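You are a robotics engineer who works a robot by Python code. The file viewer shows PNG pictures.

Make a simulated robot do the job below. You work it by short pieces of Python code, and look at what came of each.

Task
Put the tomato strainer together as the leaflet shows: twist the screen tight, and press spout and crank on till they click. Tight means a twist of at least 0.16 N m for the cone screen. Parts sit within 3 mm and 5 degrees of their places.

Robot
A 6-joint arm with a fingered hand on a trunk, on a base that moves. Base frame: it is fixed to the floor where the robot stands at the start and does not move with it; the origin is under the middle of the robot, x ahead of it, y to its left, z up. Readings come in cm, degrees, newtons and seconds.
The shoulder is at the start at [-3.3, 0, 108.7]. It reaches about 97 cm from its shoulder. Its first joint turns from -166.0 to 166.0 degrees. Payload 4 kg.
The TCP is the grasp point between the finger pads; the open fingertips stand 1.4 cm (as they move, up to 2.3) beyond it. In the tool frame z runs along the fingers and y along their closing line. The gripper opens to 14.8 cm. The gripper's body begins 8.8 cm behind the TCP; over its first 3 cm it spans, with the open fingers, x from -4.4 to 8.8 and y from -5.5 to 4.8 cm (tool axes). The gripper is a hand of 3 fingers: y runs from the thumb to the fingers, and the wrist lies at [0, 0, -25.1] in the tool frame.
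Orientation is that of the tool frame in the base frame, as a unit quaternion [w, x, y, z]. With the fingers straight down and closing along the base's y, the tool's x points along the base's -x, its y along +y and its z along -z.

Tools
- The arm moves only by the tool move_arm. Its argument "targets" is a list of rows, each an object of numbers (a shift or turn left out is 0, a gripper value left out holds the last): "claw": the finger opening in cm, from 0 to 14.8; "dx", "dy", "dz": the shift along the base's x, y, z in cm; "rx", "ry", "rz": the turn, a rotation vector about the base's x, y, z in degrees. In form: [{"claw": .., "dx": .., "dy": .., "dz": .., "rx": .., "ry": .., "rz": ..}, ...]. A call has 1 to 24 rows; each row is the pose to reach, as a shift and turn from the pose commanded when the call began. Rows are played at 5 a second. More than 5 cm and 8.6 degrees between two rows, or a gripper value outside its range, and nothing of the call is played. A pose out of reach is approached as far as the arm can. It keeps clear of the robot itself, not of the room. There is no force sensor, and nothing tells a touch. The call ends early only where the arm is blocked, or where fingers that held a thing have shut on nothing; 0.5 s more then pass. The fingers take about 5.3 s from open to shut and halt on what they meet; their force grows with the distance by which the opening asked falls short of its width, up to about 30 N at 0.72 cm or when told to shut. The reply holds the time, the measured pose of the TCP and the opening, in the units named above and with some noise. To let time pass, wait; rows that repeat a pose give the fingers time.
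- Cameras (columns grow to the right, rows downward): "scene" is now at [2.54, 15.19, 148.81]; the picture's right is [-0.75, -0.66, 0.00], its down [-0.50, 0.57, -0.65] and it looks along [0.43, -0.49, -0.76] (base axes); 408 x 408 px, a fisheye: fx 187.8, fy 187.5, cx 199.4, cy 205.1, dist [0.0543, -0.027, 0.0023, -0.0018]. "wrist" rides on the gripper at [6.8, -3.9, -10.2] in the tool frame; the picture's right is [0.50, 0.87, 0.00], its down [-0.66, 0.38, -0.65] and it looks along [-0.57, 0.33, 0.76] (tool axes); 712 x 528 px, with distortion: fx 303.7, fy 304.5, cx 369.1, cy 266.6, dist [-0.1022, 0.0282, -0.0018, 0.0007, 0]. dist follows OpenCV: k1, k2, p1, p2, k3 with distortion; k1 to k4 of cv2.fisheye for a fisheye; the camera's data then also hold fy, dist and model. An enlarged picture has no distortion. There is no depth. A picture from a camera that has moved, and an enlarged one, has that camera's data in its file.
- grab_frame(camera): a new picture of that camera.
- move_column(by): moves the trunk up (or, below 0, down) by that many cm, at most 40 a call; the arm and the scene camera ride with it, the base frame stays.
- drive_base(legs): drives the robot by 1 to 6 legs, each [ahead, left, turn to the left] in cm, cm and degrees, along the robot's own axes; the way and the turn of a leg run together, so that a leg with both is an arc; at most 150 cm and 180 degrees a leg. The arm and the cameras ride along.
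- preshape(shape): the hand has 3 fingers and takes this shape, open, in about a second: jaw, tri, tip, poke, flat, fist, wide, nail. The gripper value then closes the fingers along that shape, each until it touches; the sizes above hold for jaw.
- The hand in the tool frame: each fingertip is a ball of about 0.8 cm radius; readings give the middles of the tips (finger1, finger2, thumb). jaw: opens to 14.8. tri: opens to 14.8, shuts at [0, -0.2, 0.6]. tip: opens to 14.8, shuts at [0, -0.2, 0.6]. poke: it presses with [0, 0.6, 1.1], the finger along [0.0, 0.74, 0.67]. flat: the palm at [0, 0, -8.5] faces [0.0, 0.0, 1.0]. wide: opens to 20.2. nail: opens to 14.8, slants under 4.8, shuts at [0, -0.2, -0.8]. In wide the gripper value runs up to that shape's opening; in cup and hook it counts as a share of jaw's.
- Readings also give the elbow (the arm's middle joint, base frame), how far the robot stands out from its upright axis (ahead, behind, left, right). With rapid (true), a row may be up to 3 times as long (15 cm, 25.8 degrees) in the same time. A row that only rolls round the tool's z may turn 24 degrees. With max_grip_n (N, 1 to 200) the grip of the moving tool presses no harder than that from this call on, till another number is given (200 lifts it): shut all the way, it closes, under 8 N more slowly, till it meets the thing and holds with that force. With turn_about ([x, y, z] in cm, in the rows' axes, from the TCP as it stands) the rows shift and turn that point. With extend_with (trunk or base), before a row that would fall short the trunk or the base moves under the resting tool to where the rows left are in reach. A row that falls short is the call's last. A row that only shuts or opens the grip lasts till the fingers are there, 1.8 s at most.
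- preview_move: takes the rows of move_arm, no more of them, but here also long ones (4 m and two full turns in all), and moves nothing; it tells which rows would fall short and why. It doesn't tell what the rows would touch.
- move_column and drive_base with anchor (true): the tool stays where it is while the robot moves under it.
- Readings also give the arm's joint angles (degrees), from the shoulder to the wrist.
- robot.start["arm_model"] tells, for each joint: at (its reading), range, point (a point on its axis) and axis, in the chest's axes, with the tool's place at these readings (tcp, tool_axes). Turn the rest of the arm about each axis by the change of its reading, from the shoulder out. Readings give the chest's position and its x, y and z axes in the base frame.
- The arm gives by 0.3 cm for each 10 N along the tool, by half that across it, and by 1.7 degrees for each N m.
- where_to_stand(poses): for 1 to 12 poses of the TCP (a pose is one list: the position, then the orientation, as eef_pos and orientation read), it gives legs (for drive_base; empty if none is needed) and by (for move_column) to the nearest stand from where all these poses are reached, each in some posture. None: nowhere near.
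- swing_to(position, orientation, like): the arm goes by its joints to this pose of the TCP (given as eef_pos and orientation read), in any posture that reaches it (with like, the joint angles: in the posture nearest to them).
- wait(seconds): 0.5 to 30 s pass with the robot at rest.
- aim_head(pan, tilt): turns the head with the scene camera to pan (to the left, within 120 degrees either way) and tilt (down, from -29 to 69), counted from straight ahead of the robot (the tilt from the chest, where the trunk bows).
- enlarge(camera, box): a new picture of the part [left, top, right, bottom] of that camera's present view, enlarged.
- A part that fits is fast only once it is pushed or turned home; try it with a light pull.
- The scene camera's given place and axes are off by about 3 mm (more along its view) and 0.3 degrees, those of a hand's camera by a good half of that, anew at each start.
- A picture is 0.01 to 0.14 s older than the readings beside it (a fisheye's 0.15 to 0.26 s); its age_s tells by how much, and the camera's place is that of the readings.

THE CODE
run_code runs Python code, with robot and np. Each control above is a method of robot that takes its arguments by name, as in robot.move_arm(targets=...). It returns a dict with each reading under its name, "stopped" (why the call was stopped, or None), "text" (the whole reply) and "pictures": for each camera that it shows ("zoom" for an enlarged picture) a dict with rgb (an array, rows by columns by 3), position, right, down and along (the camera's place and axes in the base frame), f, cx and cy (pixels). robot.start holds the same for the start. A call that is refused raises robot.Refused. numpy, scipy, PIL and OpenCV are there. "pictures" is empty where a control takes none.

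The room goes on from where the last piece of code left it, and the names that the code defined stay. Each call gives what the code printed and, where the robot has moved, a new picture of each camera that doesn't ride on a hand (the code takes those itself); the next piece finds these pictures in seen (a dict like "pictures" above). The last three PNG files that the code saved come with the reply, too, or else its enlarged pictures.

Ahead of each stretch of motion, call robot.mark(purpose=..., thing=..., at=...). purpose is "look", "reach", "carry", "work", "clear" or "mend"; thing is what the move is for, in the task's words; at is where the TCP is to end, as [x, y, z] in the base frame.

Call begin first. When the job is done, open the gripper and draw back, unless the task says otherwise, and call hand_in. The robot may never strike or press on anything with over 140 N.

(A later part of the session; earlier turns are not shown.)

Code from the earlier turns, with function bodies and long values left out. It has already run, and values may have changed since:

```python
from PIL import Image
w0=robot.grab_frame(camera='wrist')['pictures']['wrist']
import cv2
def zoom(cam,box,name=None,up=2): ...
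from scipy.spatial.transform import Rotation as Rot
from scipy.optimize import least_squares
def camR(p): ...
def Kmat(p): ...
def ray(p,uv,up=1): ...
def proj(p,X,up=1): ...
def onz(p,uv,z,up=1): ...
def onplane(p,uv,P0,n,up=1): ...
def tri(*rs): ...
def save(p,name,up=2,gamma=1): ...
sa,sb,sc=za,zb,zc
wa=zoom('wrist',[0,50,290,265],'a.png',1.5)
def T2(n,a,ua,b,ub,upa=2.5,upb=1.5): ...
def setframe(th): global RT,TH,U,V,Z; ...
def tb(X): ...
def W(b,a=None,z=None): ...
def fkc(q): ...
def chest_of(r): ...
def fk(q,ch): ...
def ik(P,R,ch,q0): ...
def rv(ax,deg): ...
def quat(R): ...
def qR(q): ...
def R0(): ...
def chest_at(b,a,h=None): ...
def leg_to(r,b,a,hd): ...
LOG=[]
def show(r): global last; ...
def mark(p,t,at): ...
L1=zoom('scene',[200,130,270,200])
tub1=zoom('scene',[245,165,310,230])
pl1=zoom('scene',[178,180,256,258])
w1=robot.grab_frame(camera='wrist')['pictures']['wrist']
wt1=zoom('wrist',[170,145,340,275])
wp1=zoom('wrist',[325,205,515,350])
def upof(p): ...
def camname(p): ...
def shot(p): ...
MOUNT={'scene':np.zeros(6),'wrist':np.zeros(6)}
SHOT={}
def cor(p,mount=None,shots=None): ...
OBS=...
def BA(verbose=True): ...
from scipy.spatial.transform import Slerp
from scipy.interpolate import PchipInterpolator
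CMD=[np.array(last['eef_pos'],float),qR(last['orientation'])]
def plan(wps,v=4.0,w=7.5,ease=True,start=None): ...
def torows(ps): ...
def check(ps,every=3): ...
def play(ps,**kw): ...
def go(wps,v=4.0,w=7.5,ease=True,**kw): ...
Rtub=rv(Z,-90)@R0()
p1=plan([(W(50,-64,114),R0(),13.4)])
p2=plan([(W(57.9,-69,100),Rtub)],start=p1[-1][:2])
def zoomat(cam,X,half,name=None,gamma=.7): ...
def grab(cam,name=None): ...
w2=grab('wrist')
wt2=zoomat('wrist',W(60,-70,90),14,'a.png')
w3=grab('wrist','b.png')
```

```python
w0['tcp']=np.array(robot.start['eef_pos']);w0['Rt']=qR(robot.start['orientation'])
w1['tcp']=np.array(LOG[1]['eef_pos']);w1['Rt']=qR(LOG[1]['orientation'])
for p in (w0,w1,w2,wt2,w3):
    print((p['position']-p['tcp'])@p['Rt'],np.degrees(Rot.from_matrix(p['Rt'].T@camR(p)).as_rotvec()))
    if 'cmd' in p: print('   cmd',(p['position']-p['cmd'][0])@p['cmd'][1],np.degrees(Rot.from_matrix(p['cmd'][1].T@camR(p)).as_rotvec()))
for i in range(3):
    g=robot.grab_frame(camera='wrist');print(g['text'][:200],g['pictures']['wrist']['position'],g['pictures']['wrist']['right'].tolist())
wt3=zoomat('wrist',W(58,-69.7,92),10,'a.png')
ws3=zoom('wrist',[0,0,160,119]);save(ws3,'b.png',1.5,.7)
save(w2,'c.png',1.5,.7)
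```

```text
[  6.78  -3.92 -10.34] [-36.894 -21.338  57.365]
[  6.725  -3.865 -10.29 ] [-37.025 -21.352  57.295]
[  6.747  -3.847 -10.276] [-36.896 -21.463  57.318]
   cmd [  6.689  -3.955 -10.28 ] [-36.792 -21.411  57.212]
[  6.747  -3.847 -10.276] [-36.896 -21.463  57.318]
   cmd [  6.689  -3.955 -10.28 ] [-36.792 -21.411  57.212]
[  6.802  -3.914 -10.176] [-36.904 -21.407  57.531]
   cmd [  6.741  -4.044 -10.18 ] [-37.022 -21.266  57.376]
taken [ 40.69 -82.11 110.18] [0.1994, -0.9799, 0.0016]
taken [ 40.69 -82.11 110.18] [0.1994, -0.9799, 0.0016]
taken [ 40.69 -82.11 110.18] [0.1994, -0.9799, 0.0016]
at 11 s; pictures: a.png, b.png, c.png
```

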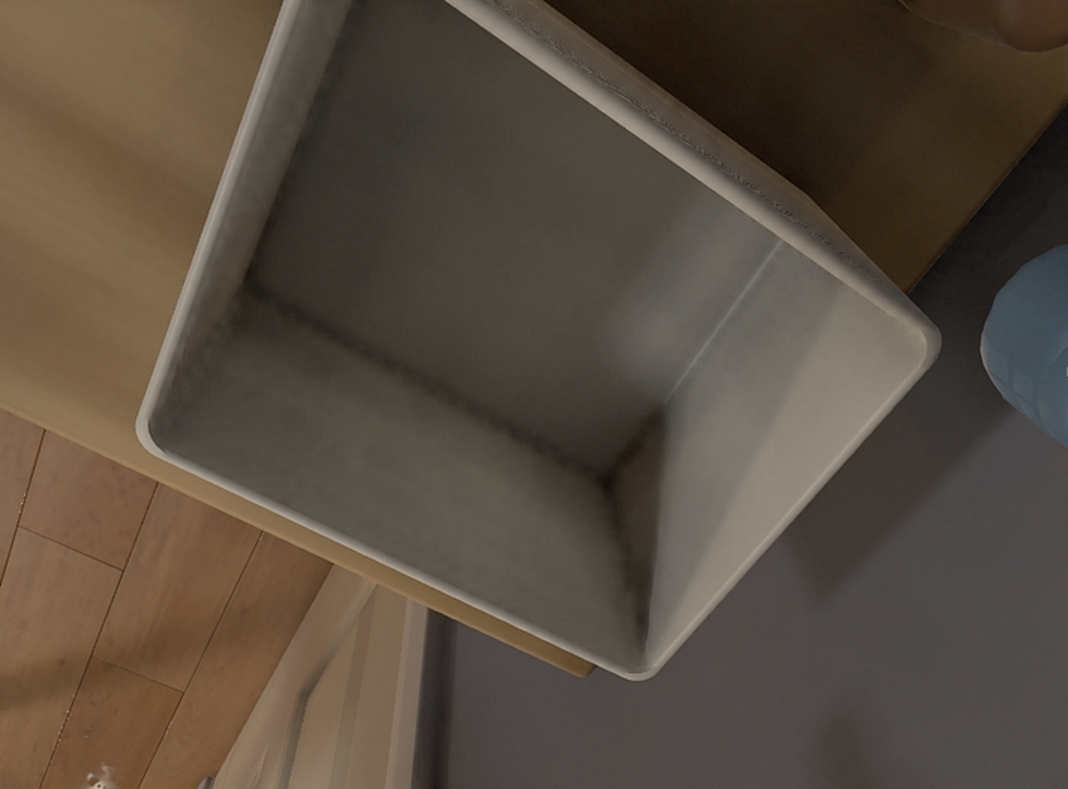

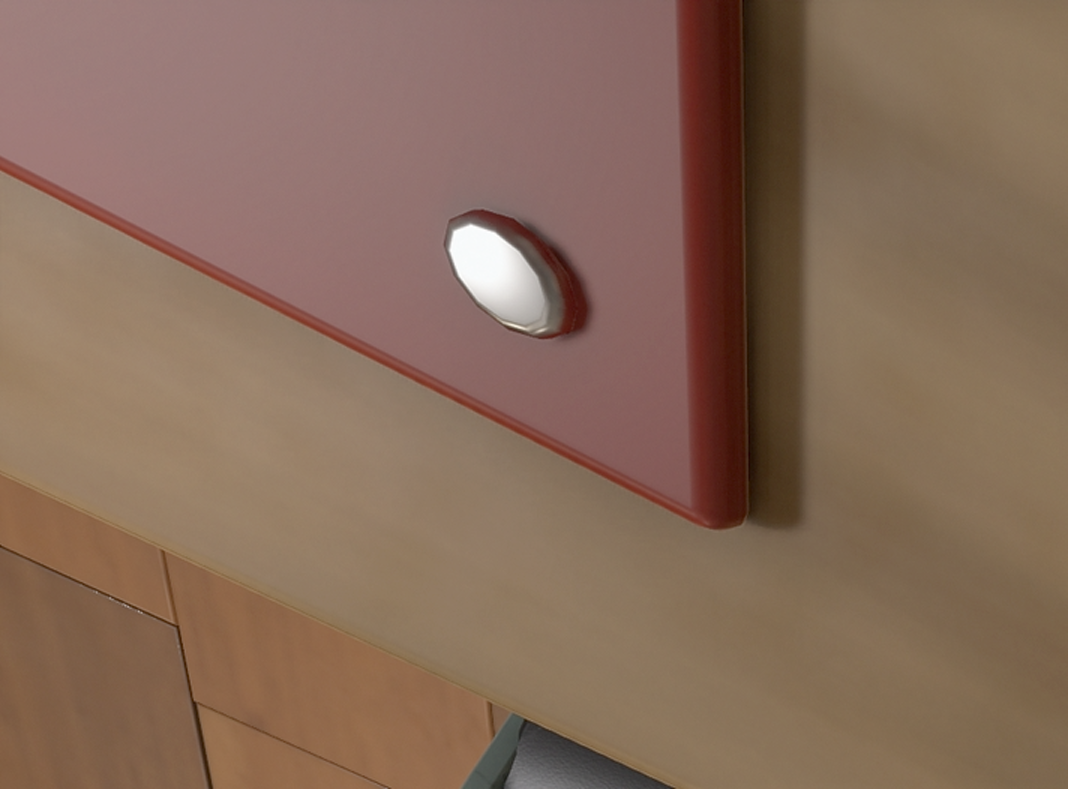

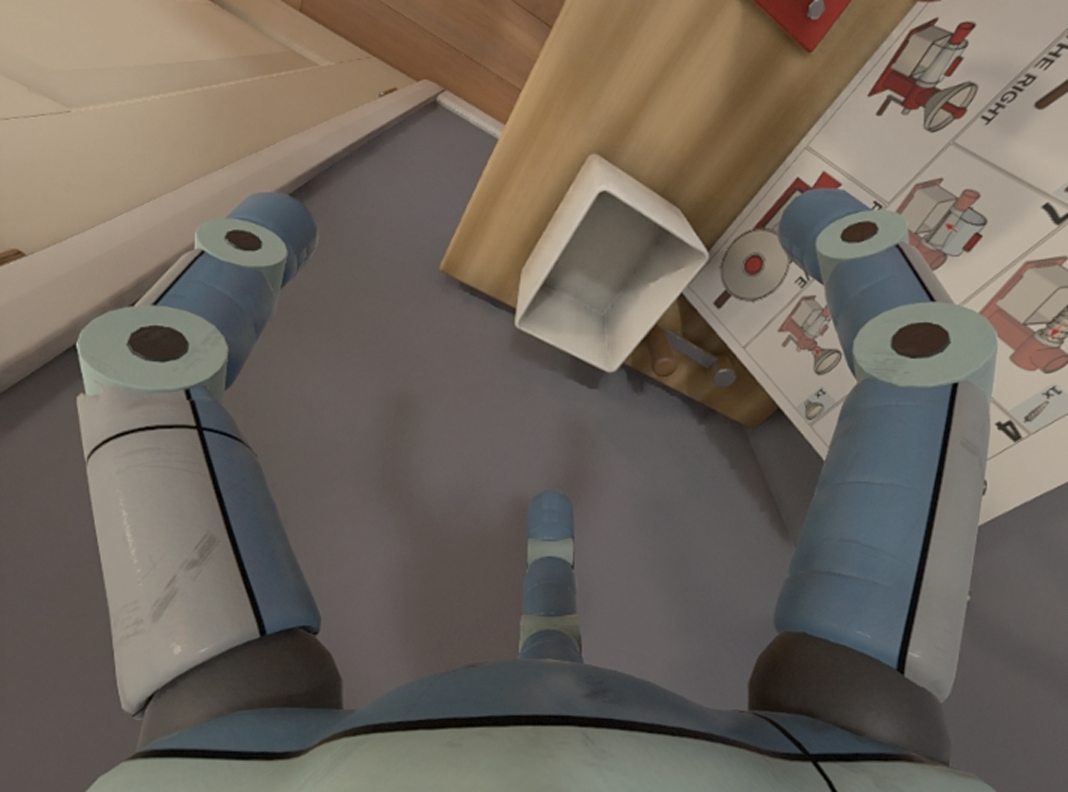

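```python
OBS['screw'].append((ws3,(497,275)));OBS['leafdot'].append((wt2,(931,312)))
OBS['tubnl']=[(tub1,(497,619)),(wt1,(819,437)),(wt2,(464,76)),(wt3,(141,437))]
OBS['tubfl']+=[(wt2,(787,291))];OBS['tubfr']+=[(wt2,(488,643)),(wt3,(937,341))];OBS['tubnr']+=[(wt2,(199,502)),(wt3,(641,677))]
OBS['hub']=[(wt1,(314,713)),(wt2,(834,662))]
OBS['leafR']=[(wt2,(724,383)),(tub1,(272,459))]
OBS['nr'].append((ws3,(712,521)))
def BA(verbose=True):
    names=list(OBS)
    X0=np.array([tri(*[ray(cor(p),uv,upof(p)) for p,uv in OBS[n]])[0] for n in names])
    sig=np.array([.25,.25,.4,.25,.25,.25,.14,.14,.22,.14,.14,.14])
    rows=[]
    for i,n in enumerate(names):
        for p,uv in OBS[n]:
            R=camR(p);d=ray(p,uv,upof(p))[1]@R
            rows.append((i,0 if camname(p)=='scene' else 1,p['position'],R,d,min(p['f']*upof(p)/2,1100.)))
    I=np.array([r[0] for r in rows]);Cn=np.array([r[1] for r in rows]);Pp=np.array([r[2] for r in rows]);Rr=np.array([r[3] for r in rows]);D=np.array([r[4] for r in rows]);Wt=np.array([r[5] for r in rows])
    def f(x):
        m=x[:12].reshape(2,6);X=x[12:].reshape(-1,3);dR=Rot.from_rotvec(np.radians(m[:,3:])).as_matrix()
        v=np.einsum('ni,nij->nj',X[I]-Pp,Rr)-m[Cn,:3];v=np.einsum('ni,nij->nj',v,dR[Cn]);L=np.linalg.norm(v,axis=1)
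        w=1/np.sqrt(1/Wt**2+(0.025/L)**2)
        return np.r_[x[:12]/sig,((v/L[:,None]-D)*w[:,None]).ravel()]
    s=least_squares(f,np.r_[np.zeros(12),X0.ravel()],loss='soft_l1',f_scale=1.2)
    MOUNT['scene'],MOUNT['wrist']=s.x[:6],s.x[6:12];SHOT.clear();X=s.x[12:].reshape(-1,3)
    sd=np.sqrt(np.diag(np.linalg.inv(s.jac.T@s.jac)));print(MOUNT,sd[:12]);e=np.linalg.norm(s.fun[12:].reshape(-1,3),axis=1)
    if verbose:
        for i,n in enumerate(names): print(n,tb(X[i]).round(2),sd[12+3*i:15+3*i].round(2),e[I==i].round(1))
    return dict(zip(names,X))
PT=BA()
CT=np.array([6.765,-3.905,-10.24]);_t=np.radians(40.78)
CR=np.stack([[.5,.866025,0],[-.866025*np.cos(_t),.5*np.cos(_t),-np.sin(_t)],[-.866025*np.sin(_t),.5*np.sin(_t),np.cos(_t)]],1)
def tool_of(p):
    R=camR(p)@CR.T; return p['position']-R@CT,R
def now():
    P,R=tool_of(robot.grab_frame(camera='wrist')['pictures']['wrist'])
    print('  cam-tcp',tb(P).round(2),'err',tb(P-CMD[0]).round(2),tb(np.degrees(Rot.from_matrix(R@CMD[1].T).as_rotvec())).round(2));return P,R
now()
for p,uvs in ((pl1,[(168,603),(386,531),(104,695),(165,851),(291,884),(527,801),(499,561),(576,706)]),(wp1,[(620,464),(484,408),(707,452),(803,368),(788,296),(633,220),(528,236)])):
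    print([tb(onz(cor(p),uv,83.4,upof(p)))[:2].round(2).tolist() for uv in uvs])
```

```text
{'scene': array([ 0.107, -0.093,  0.448,  0.213,  0.124, -0.384]), 'wrist': array([ 0.277,  0.153,  0.285,  0.071, -0.038,  0.011])} [0.15  0.17  0.202 0.097 0.101 0.076 0.065 0.157 0.194 0.092 0.082 0.053]
screw [ 52.61 -46.58  83.06] [0.05 0.05 0.25] [0.6 0.9 0.4 0.5 0.4]
nl [ 50.87 -23.3   82.62] [0.08 0.08 0.28] [0.8 1.1 0.5 0.8]
fl [ 63.64 -23.37  82.52] [0.1  0.08 0.29] [0.8 0.8 0.2 1. ]
nr [ 50.79 -48.4   82.58] [0.05 0.05 0.25] [0.5 1.1 0.6 0.8 0.1]
spout [ 75.86 -21.08  87.02] [0.14 0.09 0.3 ] [0.9 1.3 0.1 0.7]
neck [ 57.1  -42.52 104.49] [0.08 0.07 0.25] [0.1 2.4 1.  0.3]
shaft [ 82.1  -14.83  87.31] [0.17 0.1  0.31] [1.2 0.9 0.7 1.5]
atip [82.27 10.1  87.4 ] [0.19 0.1  0.32] [0.6 1.1 0.6 0.7]
leafL [ 68.79 -28.36  82.96] [0.21 0.15 0.38] [0.9 0.4 0.5]
leafdot [ 69.87 -62.87  86.55] [0.12 0.1  0.3 ] [0.8 0.8 1. ]
ghn [ 54.69 -11.09  94.51] [0.09 0.08 0.27] [0.3 2.4 1.1 0.4]
ghf [ 60.42 -11.24  94.55] [0.1  0.08 0.27] [0.3 0.1 0.2 0.5]
tubnl [ 53.57 -63.38  91.96] [0.05 0.05 0.24] [2.2 2.8 0.3 0.7]
tubfl [ 63.01 -63.4   92.05] [0.1  0.12 0.28] [0.2 0.6 3.1 1.6]
tubfr [ 62.98 -75.88  91.98] [0.06 0.08 0.26] [0.8 0.6 1.3 1.2]
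tubnr [ 53.47 -75.88  91.97] [0.06 0.07 0.26] [1.  1.3 1.4 1.9]
ptop [ 84.09 -21.92  99.15] [0.14 0.1  0.29] [0.4 0.2 0.2]
hub [ 77.99 -74.51  84.74] [0.29 0.22 0.44] [0. 0.]
leafR [ 67.96 -68.5   83.24] [0.13 0.18 0.37] [0.3 0.3]
  cam-tcp [ 57.88 -68.88  99.95] err [-0.02  0.12 -0.05] [-0.11  0.    0.  ]
[[62.78, -27.35], [62.73, -35.19], [60.27, -24.23], [54.4, -24.11], [51.94, -27.25], [51.78, -35.09], [60.19, -38.19], [54.23, -38.04]]
[[62.58, -27.09], [62.72, -34.21], [60.13, -24.26], [54.34, -23.99], [51.68, -27.17], [51.71, -34.92], [54.32, -37.97]]
at 11 s; pictures: none, as the robot has not moved
```

```python
ps=plan([(W(58.25,-69.1,95),Rtub,None,3),(W(58.25,-69.1,90.8),Rtub,None,2)])
ps+=[(ps[-1][0],Rtub,10.8)]
play(ps,max_grip_n=15);now()
w4=grab('wrist','a.png');h4=zoomat('scene',W(58,-69,91),12,'b.png')
```

```text
t 13.3 stopped None tcp(b,a,z) [ 58.3  -68.99  90.85] rot [  0.   -0.2 -89.8] w 11.43 q [40.4, 35.5, 0.0, 84.4, 7.6, 53.2, 44.7]
  tips [[5.59, 3.1, 0.74], [-5.51, 3.08, 0.64], [0.09, -6.21, 0.7]] base [5.7, -35.88, -19.0] chest [-0.03, -33.52, 109.14]
  err [0.05 0.11 0.05] [-0.09 -0.13  0.2 ]
  cam-tcp [ 58.25 -69.05  90.99] err [-0.    0.05  0.19] [-0.   -0.1   0.22]
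at 13 s; pictures: scene, a.png, b.png
```

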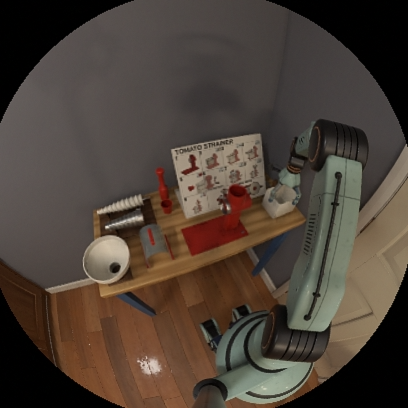

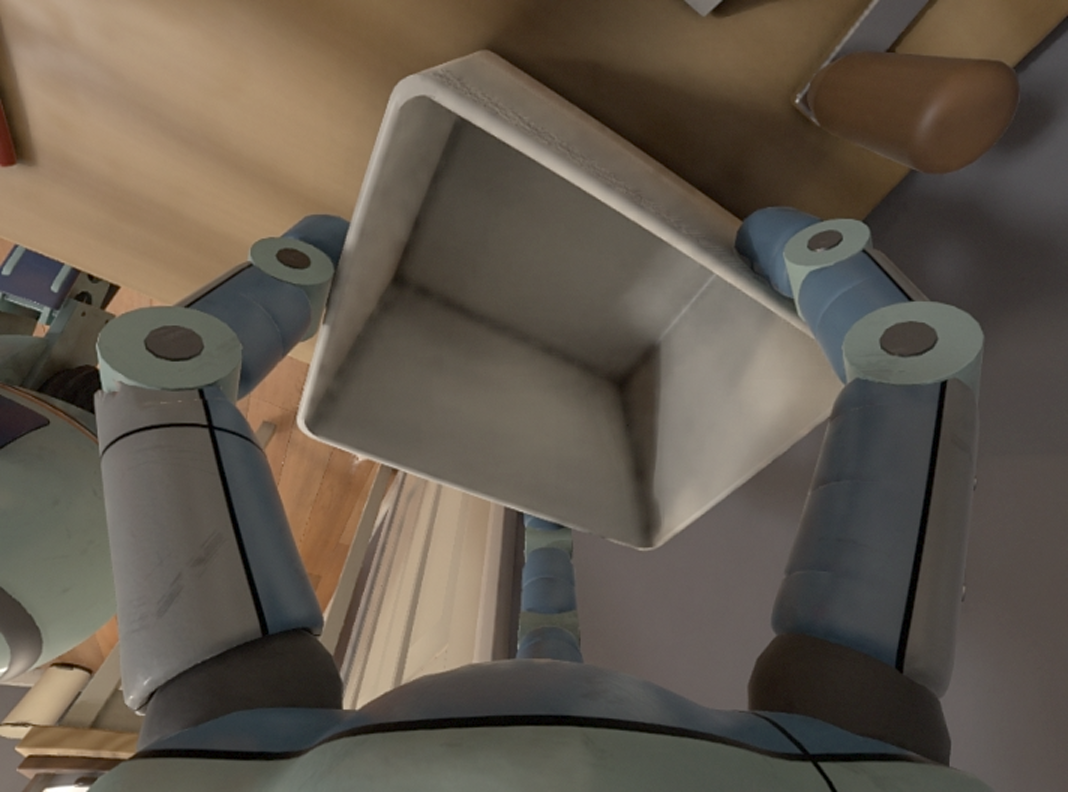

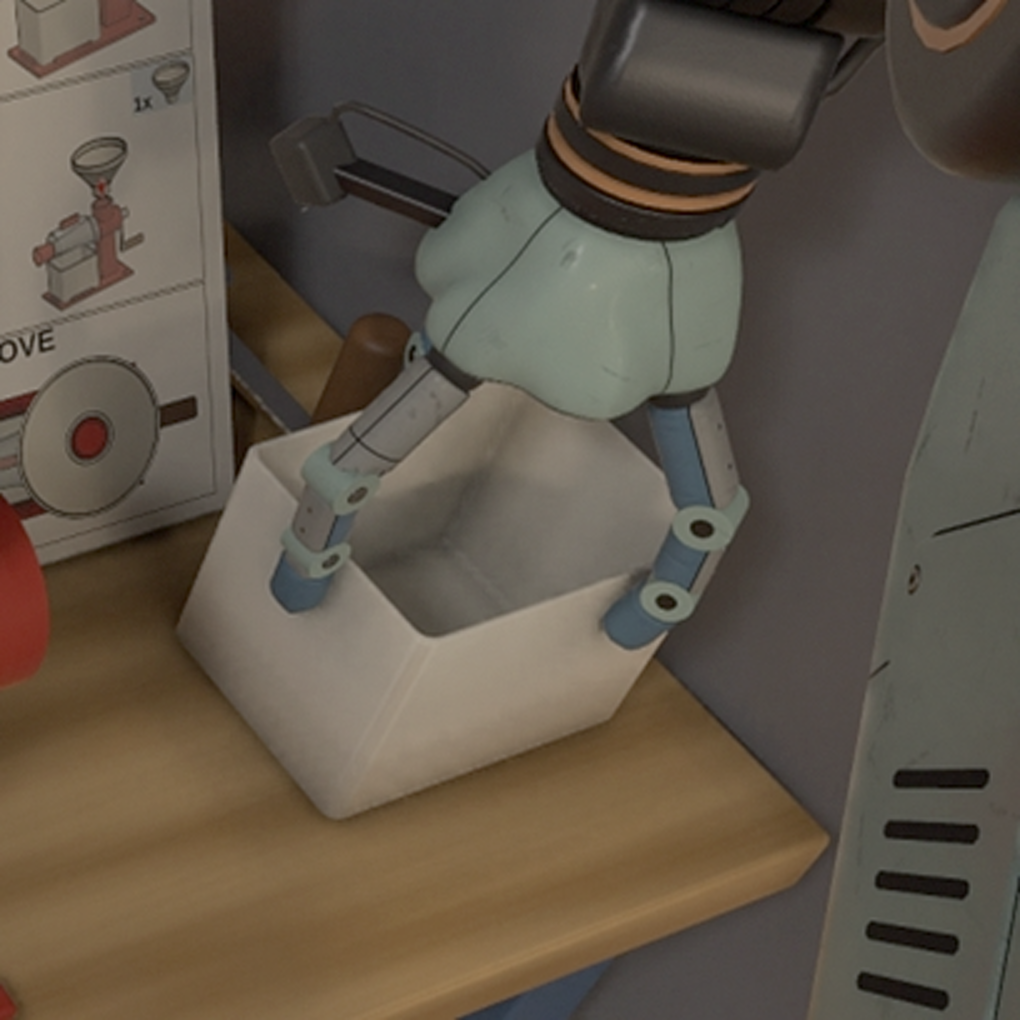

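```python
from scipy.ndimage import map_coordinates,gaussian_filter
def basis(n):
    n=np.array(n,float)/np.linalg.norm(n);e1=np.cross(n,Z if abs(n[2])<.8 else U);e1/=np.linalg.norm(e1);return n,e1,np.cross(n,e1)
def circle(C,n,r,N=72):
    n,e1,e2=basis(n);t=np.linspace(0,2*np.pi,N+1);return np.array(C)+r*(np.outer(np.cos(t),e1)+np.outer(np.sin(t),e2))
def cone_sil(C0,r0,C1,r1,cam,N=12):
    ax=np.array(C1)-C0;L=np.linalg.norm(ax);ax=ax/L;c=cam-C0;h=c@ax;e1=c-h*ax;d=np.linalg.norm(e1);e1/=d;e2=np.cross(ax,e1)
    cs=np.clip((r0+(r1-r0)*h/L)/d,-1,1);sn=np.sqrt(1-cs*cs);t=np.linspace(0,1,N)[:,None]
    return [C0+t*L*ax+(r0+(r1-r0)*t)*(cs*e1+s*sn*e2) for s in (1,-1)]
def draw(p,curves,name,up=None,gamma=.7,pts=None,crop=None):
    up=up or upof(p);im=(255*(p['rgb']/255.)**gamma).astype(np.uint8);im=cv2.resize(im,None,fx=up,fy=up,interpolation=cv2.INTER_CUBIC);q=cor(p)
    for c in curves:
        uv=proj(q,c,up)
        if len(uv)==1: cv2.circle(im,tuple(np.round(uv[0]*16).astype(int).tolist()),48,(0,255,255),1,cv2.LINE_AA,4)
        else: cv2.polylines(im,[np.round(np.clip(uv,-1e4,1e4)*16).astype(np.int32)],False,(0,255,0),1,cv2.LINE_AA,4)
    if pts is not None:
        for uv in pts: cv2.circle(im,tuple(np.round(((np.array(uv)+.5)*up-.5)*16).astype(int).tolist()),24,(255,255,0),-1,cv2.LINE_AA,4)
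    if crop: im=im[crop[1]:crop[3],crop[0]:crop[2]]
    if name: Image.fromarray(im).save(name)
    return im
def seg_dist(pts,curves2d):
    A=np.concatenate([c[:-1] for c in curves2d]);B=np.concatenate([c[1:] for c in curves2d]);d=B-A;L2=(d**2).sum(1)+1e-12
    w=pts[:,None]-A[None];t=np.clip((w*d).sum(2)/L2,0,1);e=w-t[...,None]*d;D=np.linalg.norm(e,axis=2);j=D.argmin(1);i=np.arange(len(pts))
    return D[i,j]*np.sign(d[j,0]*e[i,j,1]-d[j,1]*e[i,j,0]+1e-12)
def snap(p,uv,nrm,k=3,thr=3.,sig=.7):
    if '_g' not in p: p['_g']=[gaussian_filter(255*(p['rgb'][...,c]/255.)**.7,sig) for c in range(3)]
    s=np.arange(-k-.5,k+.51,.25);xy=uv[:,None]+s[None,:,None]*nrm[:,None];tg=np.stack([-nrm[:,1],nrm[:,0]],1)
    pr=sum(np.stack([map_coordinates(g,[xy[...,1]+o*tg[:,1:2],xy[...,0]+o*tg[:,0:1]],order=3,prefilter=False,mode='nearest') for g in p['_g']],-1) for o in (-1,0,1))/3
    g=np.linalg.norm(pr[:,2:]-pr[:,:-2],axis=2)*2;sm=s[1:-1];gw=g*(1-.35*(sm/k)**2);j=gw.argmax(1);i=np.arange(len(uv));H,Wd=p['rgb'].shape[:2]
    out=uv+sm[j][:,None]*nrm
    ok=(g[i,j]>thr)&(j>0)&(j<len(sm)-1)&(out[:,0]>2)&(out[:,0]<Wd-3)&(out[:,1]>2)&(out[:,1]<H-3)
    return out[ok]
def edgefit(x0,items,ks=(4,2.5,1.5),prior=None,thr=4,fs=.5):
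    """items: (picture, fn(x,cam)->list of curves[, fixed points in upscaled px | mask fn])"""
    x=np.array(x0,float);x0=x.copy();cs=[cor(it[0]) for it in items]
    for k in ks:
        E=[]
        for it,q in zip(items,cs):
            p=it[0]
            if len(it)>2 and not callable(it[2]): E.append((np.array(it[2],float)+.5)/upof(p)-.5);continue
            e=[]
            for c in it[1](x,q['position']):
                uv=proj(q,c);t=np.gradient(uv,axis=0);t/=np.linalg.norm(t,axis=1)[:,None]+1e-9
                e.append(snap(p,uv,np.stack([-t[:,1],t[:,0]],1),k,thr))
            e=np.concatenate(e)
            if len(it)>2: e=e[it[2](*(e.T*upof(p)))]
            E.append(e)
        def f(x):
            r=[seg_dist(e,[proj(q,c) for c in it[1](x,q['position'])]) for it,q,e in zip(items,cs,E) if len(e)]
            return np.concatenate(r+([(x-x0)/np.array(prior)*.5] if prior is not None else []))
        s=least_squares(f,x,loss='cauchy' if k<3 else 'soft_l1',f_scale=fs,diff_step=None,x_scale=.1);x=s.x
    i=0;st=[]
    for e in E: st.append((len(e),round(float(np.median(abs(s.fun[i:i+len(e)]))),2) if len(e) else None));i+=len(e)
    print('fit',x.round(3),st);return x,E
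fr=lambda x,cam:[circle(W(x[0],x[1],x[2]),U,x[3])]
x,E=edgefit([57.2,-37.3,98.3,2.8],[(pl1,fr,[(530,310),(536,265),(553,252),(585,277),(610,325),(624,390),(620,437),(605,449),(570,423),(542,365)]),(sc,fr,[(332,375),(340,335),(368,319),(400,345),(419,405),(412,448),(388,466),(350,440)])],ks=(4,))
ring=x
print('back hole',tb(onplane(cor(wp1),(284,467),W(x[0],0,0),V,1.5)))
fn=lambda x,cam:[circle(W(x[0],x[1],x[2]),Z,x[3])]
xn,E=edgefit([57.1,-42.55,104.5,2.6],[(p,fn) for p in (pl1,sc,wa,wp1)])
cur=fr(ring,0)+fn(xn,0)
draw(pl1,cur,'a.png',pts=E[0]);draw(wp1,cur,'b.png',pts=E[3]);draw(wa,cur,'c.png',pts=E[2]);
```

```text
fit [ 57.094 -37.791  98.122   2.933] [(10, 0.48), (8, 0.51)]
back hole [ 57.094 -47.52   98.108]
fit [ 57.149 -42.553 104.406   2.675] [(73, 0.75), (63, 0.5), (73, 0.51), (73, 0.24)]
at 13 s; pictures: a.png, b.png, c.png
```

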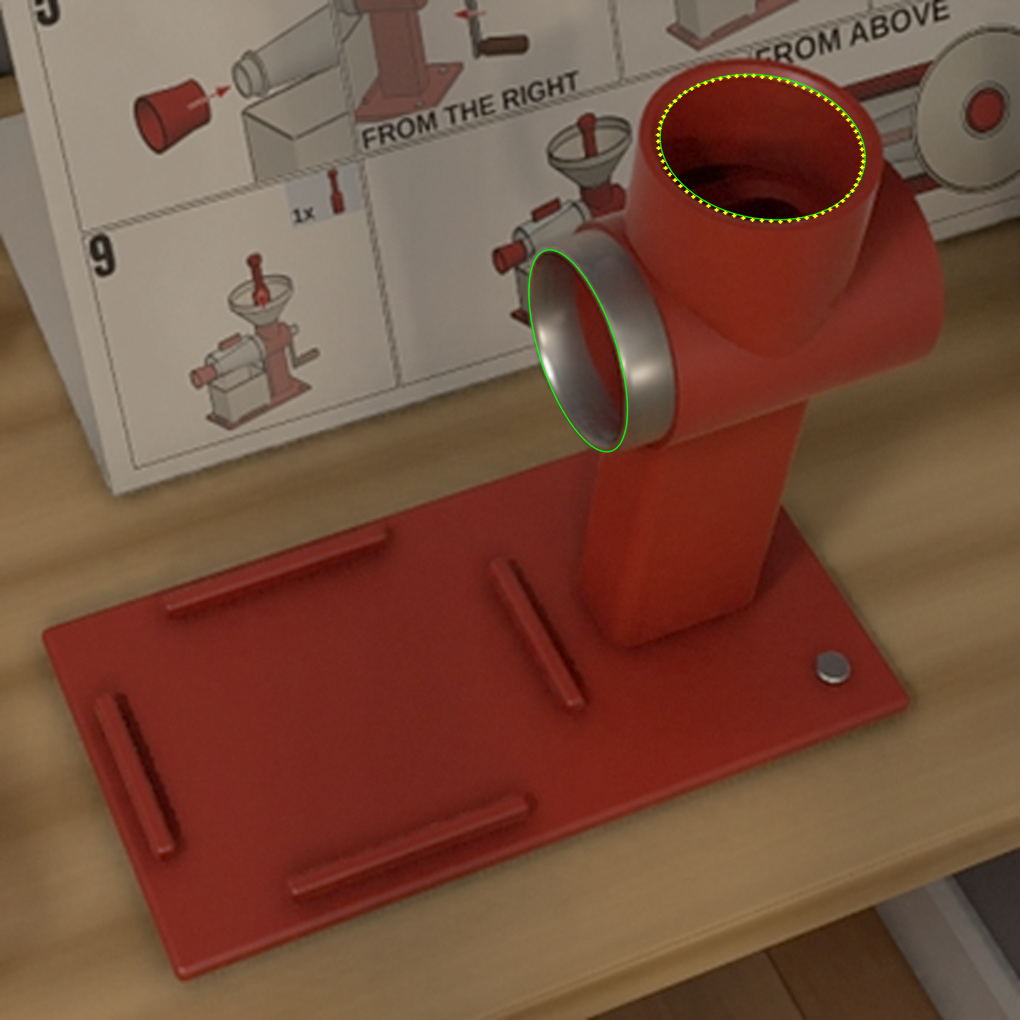

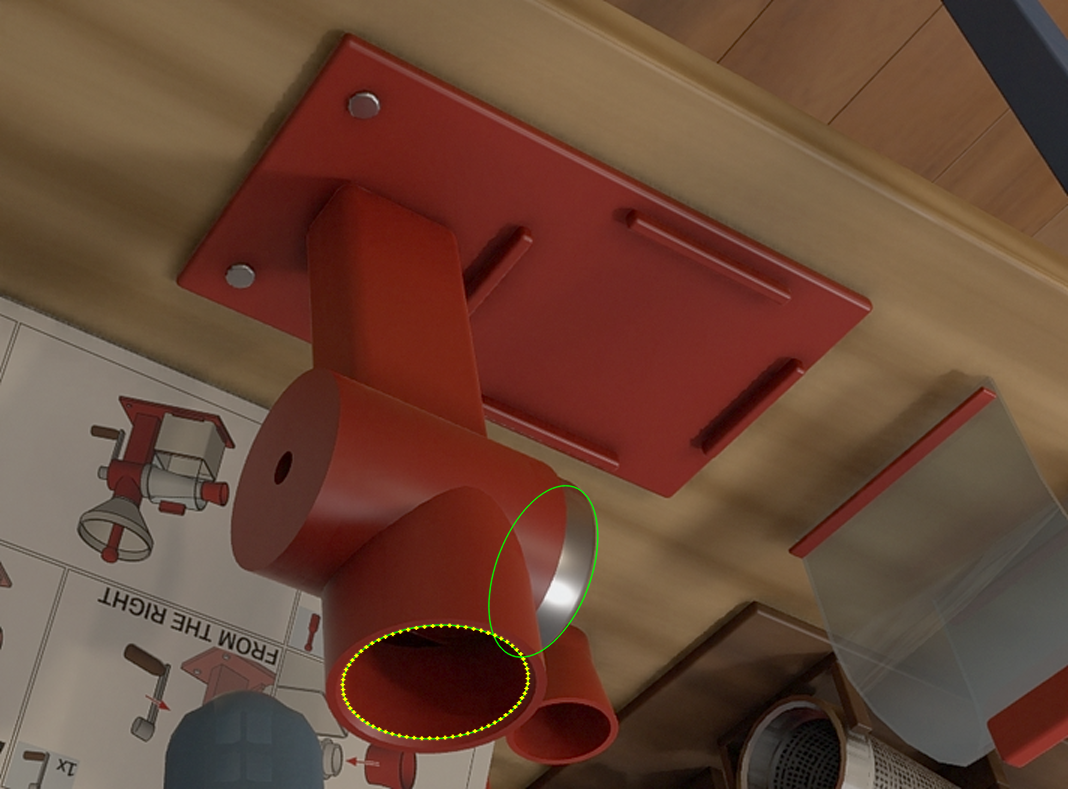

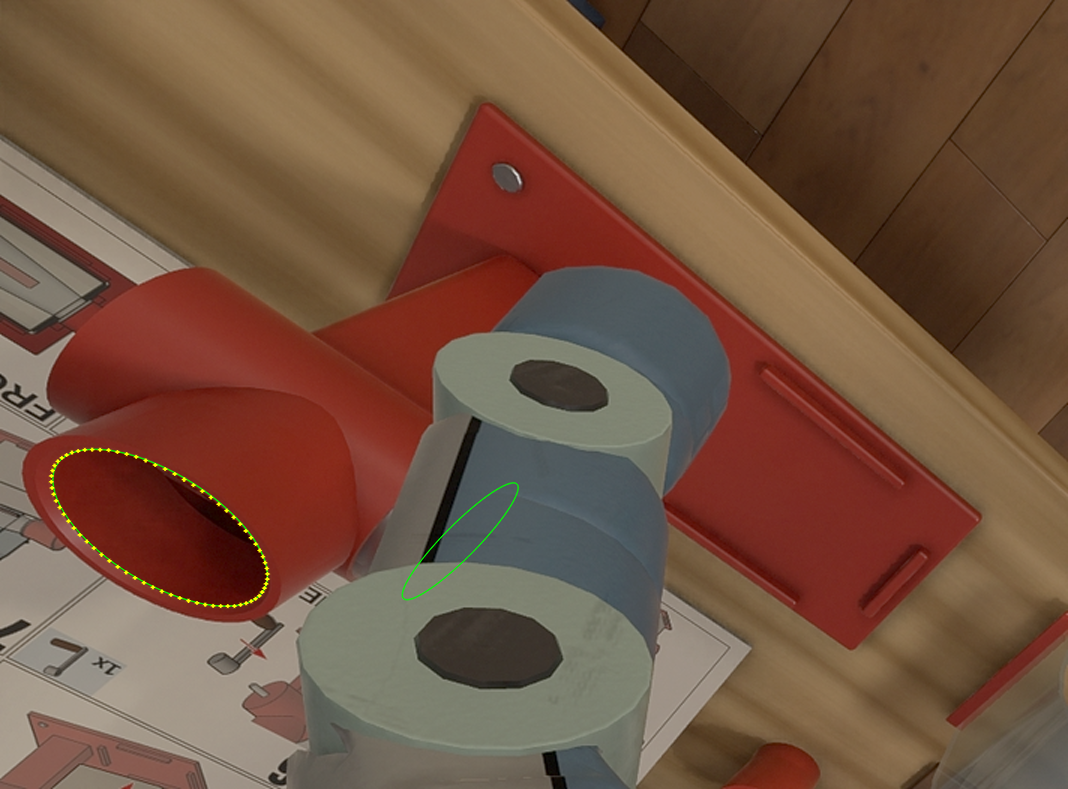

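```python
mark('carry','tub',W(57.2,-30.5,91.5))
ps=plan([(W(58.0,-68.9,93),Rtub,None,1.5),(W(48,-64,96.5),Rtub),(W(43.5,-52,97),Rtub),(W(43.5,-38,97),Rtub),(W(48,-29.5,95),Rtub),(W(57.2,-29.8,93.0),Rtub,None,2.5)],v=3.8)
check(ps,4)
print(robot.preview_move(targets=torows(ps[::2]))['text'])
```

```text
0 [ 58.2 -69.1  91.7] [41. 35.  0. 84.  7. 54. 45.] 0.0 True wrist [ 58.2 -69.1 116.8]
4 [ 48.  -64.   96.5] [ 45.  17.   0. 107.   9.  49.  40.] 0.0 True wrist [ 48.  -64.  121.6]
8 [ 43.5 -49.7  97. ] [ 33.   0.   0. 130.   7.  42.  52.] 0.0 True wrist [ 43.5 -49.7 122.1]
12 [ 44.4 -34.2  96.6] [  4.  -6.   0. 137.   1.  40.  84.] 0.0 True wrist [ 44.4 -34.2 121.7]
16 [ 53.3 -29.6  93.7] [ -4.   9.   0. 123.  -1.  39.  94.] 0.0 True wrist [ 53.3 -29.6 118.8]
18 [ 57.2 -29.8  93. ] [ -3.  14.   0. 116.  -1.  41.  93.] 0.0 True wrist [ 57.2 -29.8 118.1]
every row is in reach
fingertips at the last pose, as now bent (base frame): [[49.0, -51.1, 92.3], [38.6, -47.6, 92.3], [46.8, -40.5, 92.3]]
at 13 s; pictures: scene
```

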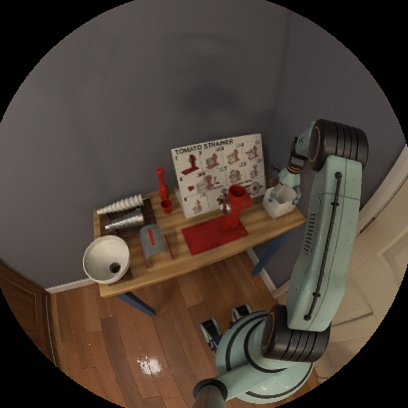

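```python
play(ps);now()
w5=grab('wrist','a.png');h5=zoomat('scene',W(57,-32,88),11,'b.png')
```

```text
t 17.6 stopped None tcp(b,a,z) [ 57.23 -29.65  92.79] rot [ -0.1  -0.1 -89.8] w 11.24 q [-3.5, 13.9, 0.0, 116.1, -0.9, 40.7, 93.4]
  tips [[5.52, 3.2, 0.71], [-5.41, 3.15, 0.76], [0.01, -6.14, 0.65]] base [5.7, -35.88, -19.0] chest [-0.03, -33.52, 109.14]
  err [ 0.03  0.15 -0.21] [-0.11 -0.02  0.2 ]
  cam-tcp [ 57.25 -29.77  92.98] err [ 0.05  0.03 -0.02] [-0.15  0.    0.25]
at 18 s; pictures: scene, a.png, b.png
```

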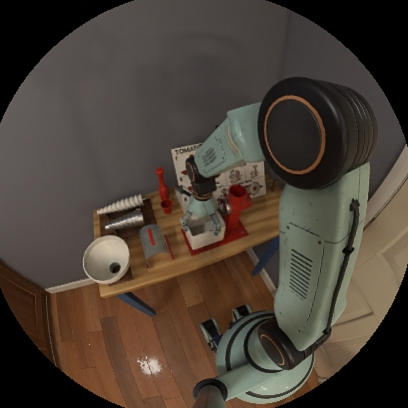

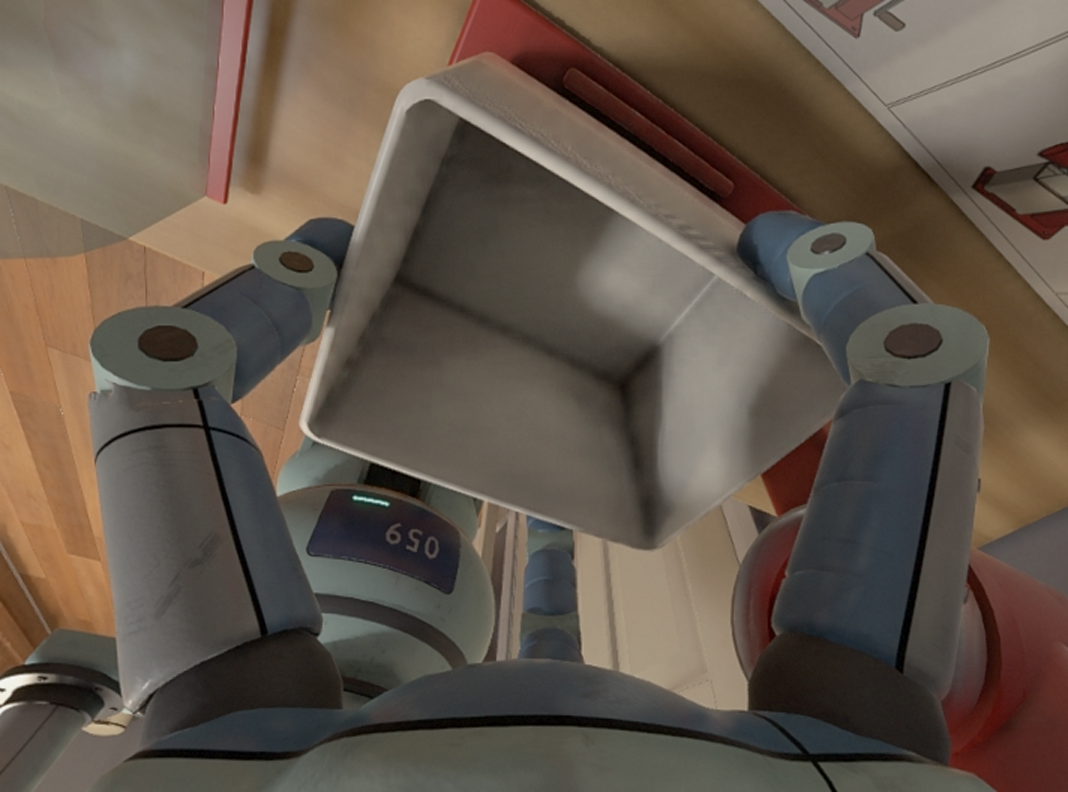

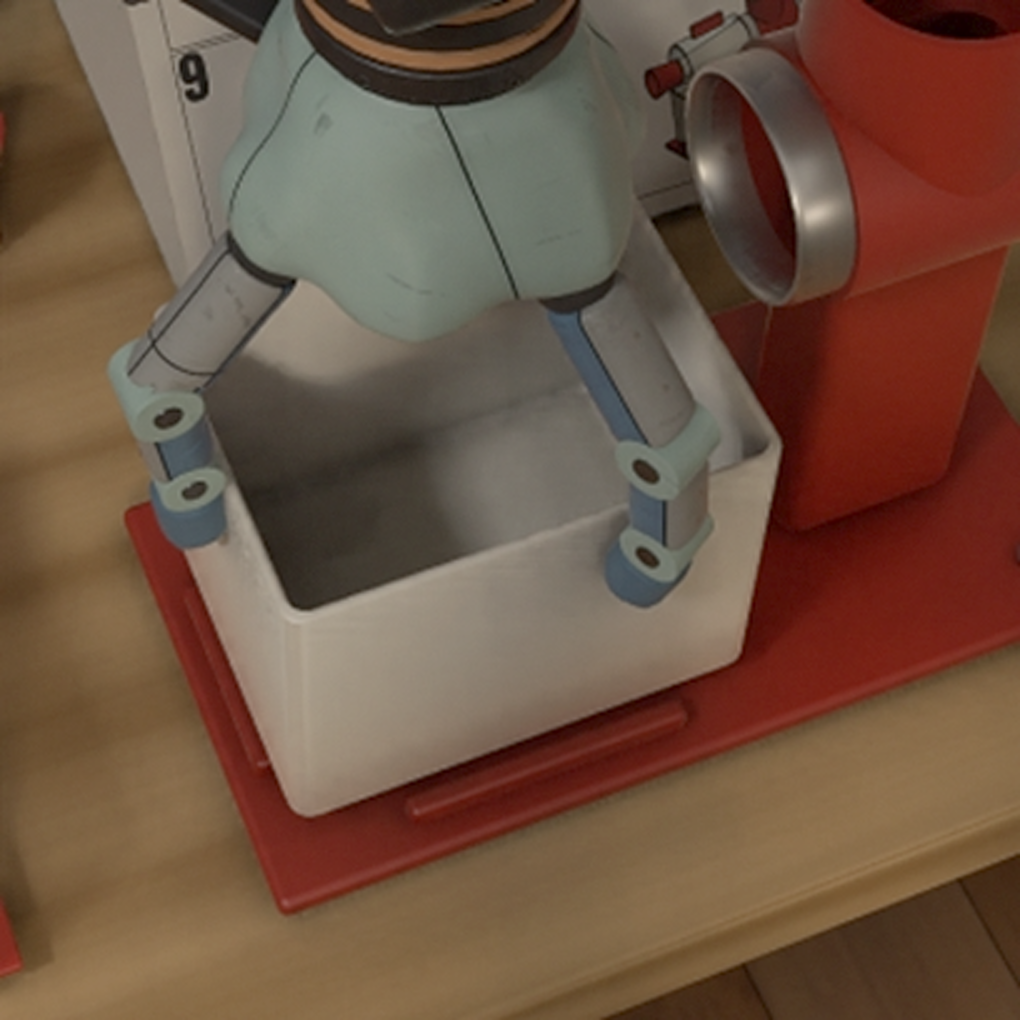

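```python
wz5=zoom('wrist',[250,0,530,208]);save(wz5,'a.png',1.5,.7)
wz5b=zoom('wrist',[512,0,712,148]);save(wz5b,'b.png',1.5,.7)
cr5=zoomat('scene',W(72,-73,86),12,'c.png')
```

```text
at 18 s; pictures: a.png, b.png, c.png
```

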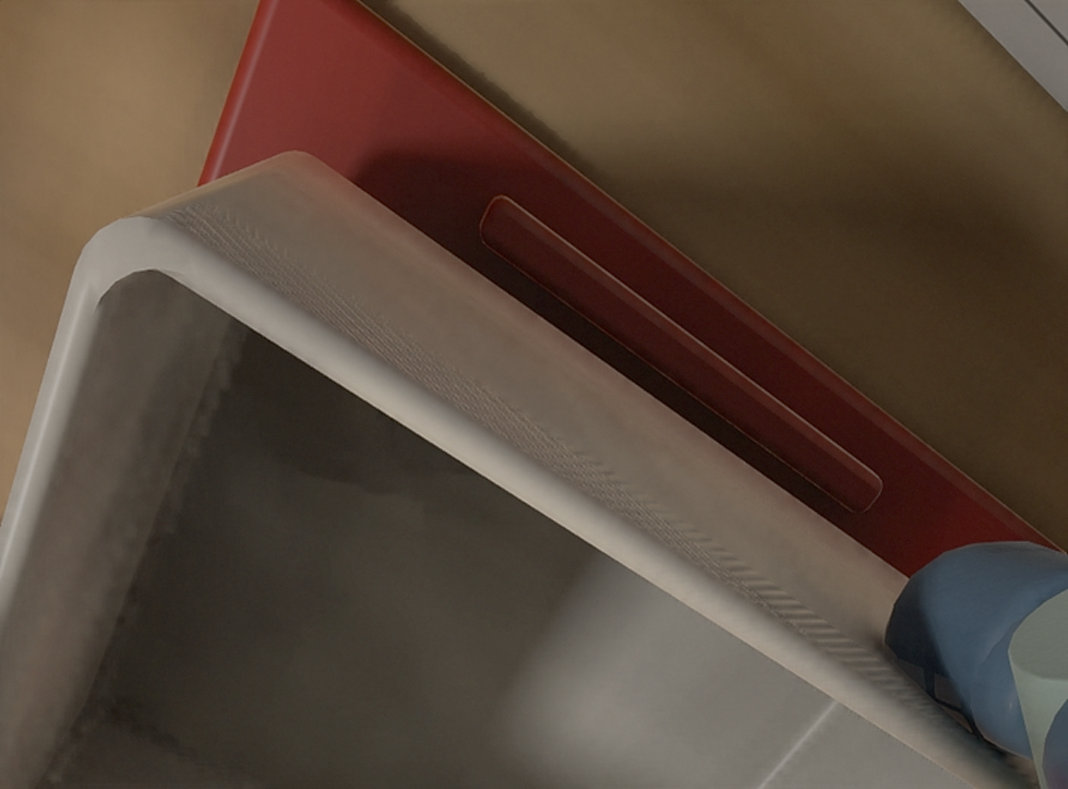

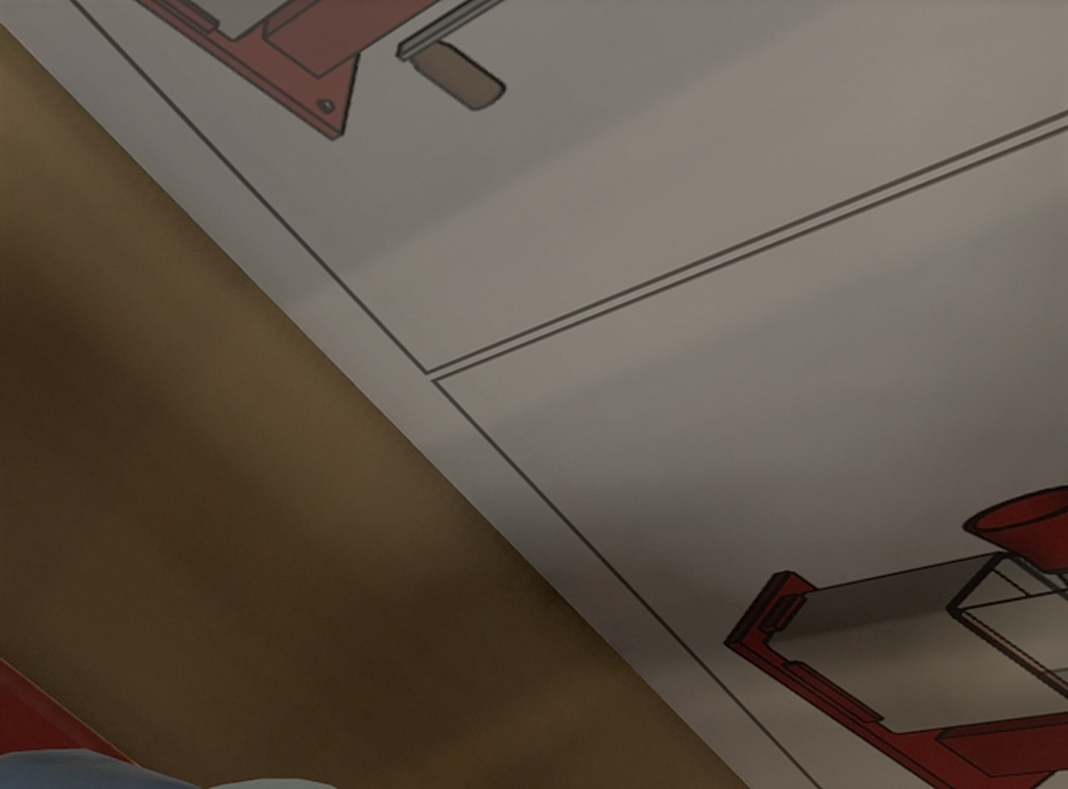

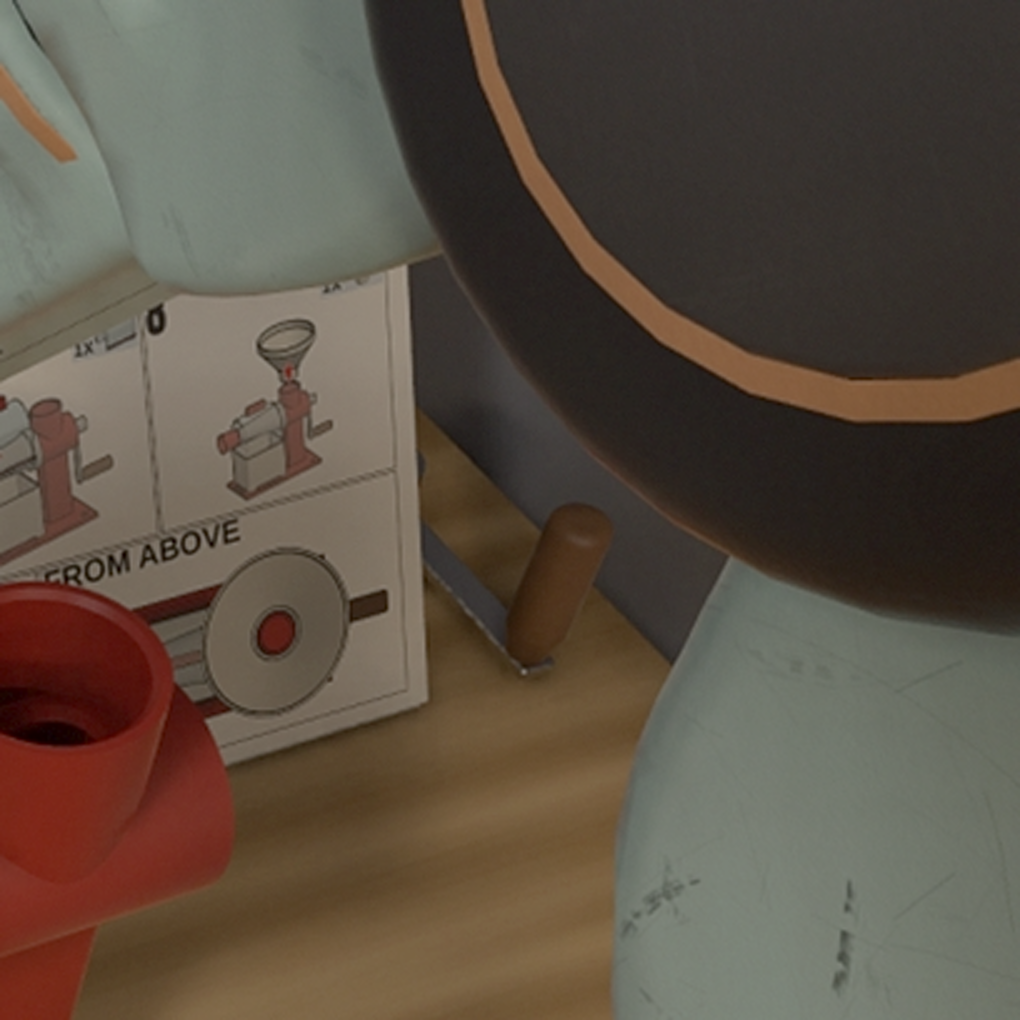

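```python
OBS['leafM']=[(wz5b,(430,376)),(pl1,(397,387)),(sc,(204,540)),(sb,(923,556))]
OBS['leafR']=[(wt2,(724,383)),(cr5,(407,689))]
PT=BA(False)
print(tb(PT['leafM']))
def onzs(p,uvs,z): return np.array([tb(onz(cor(p),uv,z,upof(p))) for uv in uvs]).round(2)
for zt in (81.8,82.0,82.2):
    print('table',zt)
    print(' plate far edge wrist',onzs(wz5,[(360,0),(1050,538)],zt)[:,0],'leaflet foot wrist',onzs(wz5b,[(0,22),(748,788)],zt)[:,:2].tolist(),'scene',onzs(pl1,[(113,496),(548,374)],zt)[:,:2].tolist())
    print(' tub far bottom',onzs(wz5,[(320,162),(900,571)],zt+2)[:,:2].tolist(),'near bottom',onzs(h5,[(315,816),(732,662)],zt+2)[:,:2].tolist(),'left bottom',onzs(h5,[(292,808),(190,575)],zt+2)[:,:2].tolist())
    print(' ridge far inner top',onzs(wz5,[(487,246),(850,512)],zt+1.3)[:,:2].tolist(),'outer bottom',onzs(wz5,[(505,197),(879,474)],zt+.7)[:,:2].tolist())
    print(' ridge near top',onzs(h5,[(411,805),(686,706)],zt+1.3)[:,:2].tolist())
    print(' tub rim wrist',onzs(w5,[(397,105),(303,415),(312,438),(640,548),(662,545),(825,425)],zt+12)[:,:2].tolist())
    print(' tub rim scene',onzs(h5,[(284,606),(232,490),(310,620),(770,460),(779,438),(645,205)],zt+12)[:,:2].tolist())
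```

```text
{'scene': array([ 0.169, -0.077,  0.443,  0.279,  0.117, -0.352]), 'wrist': array([ 0.257,  0.157,  0.263,  0.033, -0.044,  0.011])} [0.153 0.168 0.2   0.091 0.103 0.074 0.067 0.157 0.189 0.088 0.083 0.053]
[ 68.558 -38.431  83.253]
table 81.8
 plate far edge wrist [64.03 63.98] leaflet foot wrist [[68.49, -32.29], [68.25, -48.21]] scene [[68.75, -27.54], [67.96, -44.13]]
 tub far bottom [[62.2, -24.91], [62.21, -36.51]] near bottom [[52.34, -24.8], [52.31, -36.88]] left bottom [[52.78, -24.33], [60.39, -24.23]]
 ridge far inner top [[62.52, -27.57], [62.46, -35.32]] outer bottom [[63.16, -27.53], [63.17, -35.58]]
 ridge near top [[52.02, -27.37], [51.91, -35.37]]
 tub rim wrist [[61.52, -24.31], [52.82, -24.3], [51.98, -24.71], [52.12, -36.86], [52.7, -37.47], [60.09, -37.64]]
 tub rim scene [[52.83, -24.39], [56.28, -24.37], [52.25, -24.82], [52.2, -36.71], [52.68, -37.21], [60.51, -37.37]]
table 82.0
 plate far edge wrist [64.03 63.98] leaflet foot wrist [[68.44, -32.23], [68.2, -48.0]] scene [[68.61, -27.5], [67.83, -44.04]]
 tub far bottom [[62.21, -24.93], [62.23, -36.4]] near bottom [[52.25, -24.77], [52.22, -36.81]] left bottom [[52.68, -24.3], [60.27, -24.19]]
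 ridge far inner top [[62.53, -27.56], [62.47, -35.23]] outer bottom [[63.16, -27.52], [63.17, -35.49]]
 ridge near top [[51.92, -27.33], [51.81, -35.3]]
 tub rim wrist [[61.58, -24.35], [53.06, -24.34], [52.23, -24.74], [52.37, -36.63], [52.94, -37.23], [60.17, -37.39]]
 tub rim scene [[52.71, -24.36], [56.15, -24.34], [52.14, -24.78], [52.09, -36.63], [52.57, -37.13], [60.37, -37.29]]
table 82.2
 plate far edge wrist [64.03 63.98] leaflet foot wrist [[68.4, -32.17], [68.16, -47.79]] scene [[68.47, -27.46], [67.69, -43.95]]
 tub far bottom [[62.23, -24.94], [62.25, -36.29]] near bottom [[52.15, -24.74], [52.12, -36.74]] left bottom [[52.59, -24.27], [60.15, -24.16]]
 ridge far inner top [[62.54, -27.54], [62.49, -35.13]] outer bottom [[63.17, -27.5], [63.18, -35.4]]
 ridge near top [[51.83, -27.29], [51.72, -35.24]]
 tub rim wrist [[61.63, -24.39], [53.29, -24.38], [52.49, -24.77], [52.63, -36.4], [53.18, -36.98], [60.25, -37.15]]
 tub rim scene [[52.6, -24.32], [56.02, -24.3], [52.03, -24.74], [51.97, -36.55], [52.46, -37.04], [60.22, -37.2]]
at 18 s; pictures: none, as the robot has not moved
```

```python
Rt2=rv(Z,-.3)@Rtub
go([(W(57.3,-30.33,92.6),Rt2,None,.6),(W(57.3,-30.33,91.5),Rt2,None,.4)]);now()
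w6=grab('wrist','a.png');h6=zoomat('scene',W(57,-32,88),11,'b.png')
```

```text
t 18.7 stopped None tcp(b,a,z) [ 57.25 -30.29  91.44] rot [  0.1  -0.1 -90.3] w 11.23 q [-2.7, 15.3, 0.0, 116.5, -0.7, 38.8, 93.0]
  tips [[5.48, 3.13, 0.58], [-5.41, 3.15, 0.76], [0.01, -6.14, 0.65]] base [5.7, -35.88, -19.0] chest [-0.04, -33.52, 109.15]
  err [-0.05  0.04 -0.06] [ 0.02 -0.11  0.04]
  cam-tcp [ 57.38 -30.36  91.76] err [ 0.08 -0.03  0.26] [-0.08 -0.01  0.07]
at 19 s; pictures: scene, a.png, b.png
```

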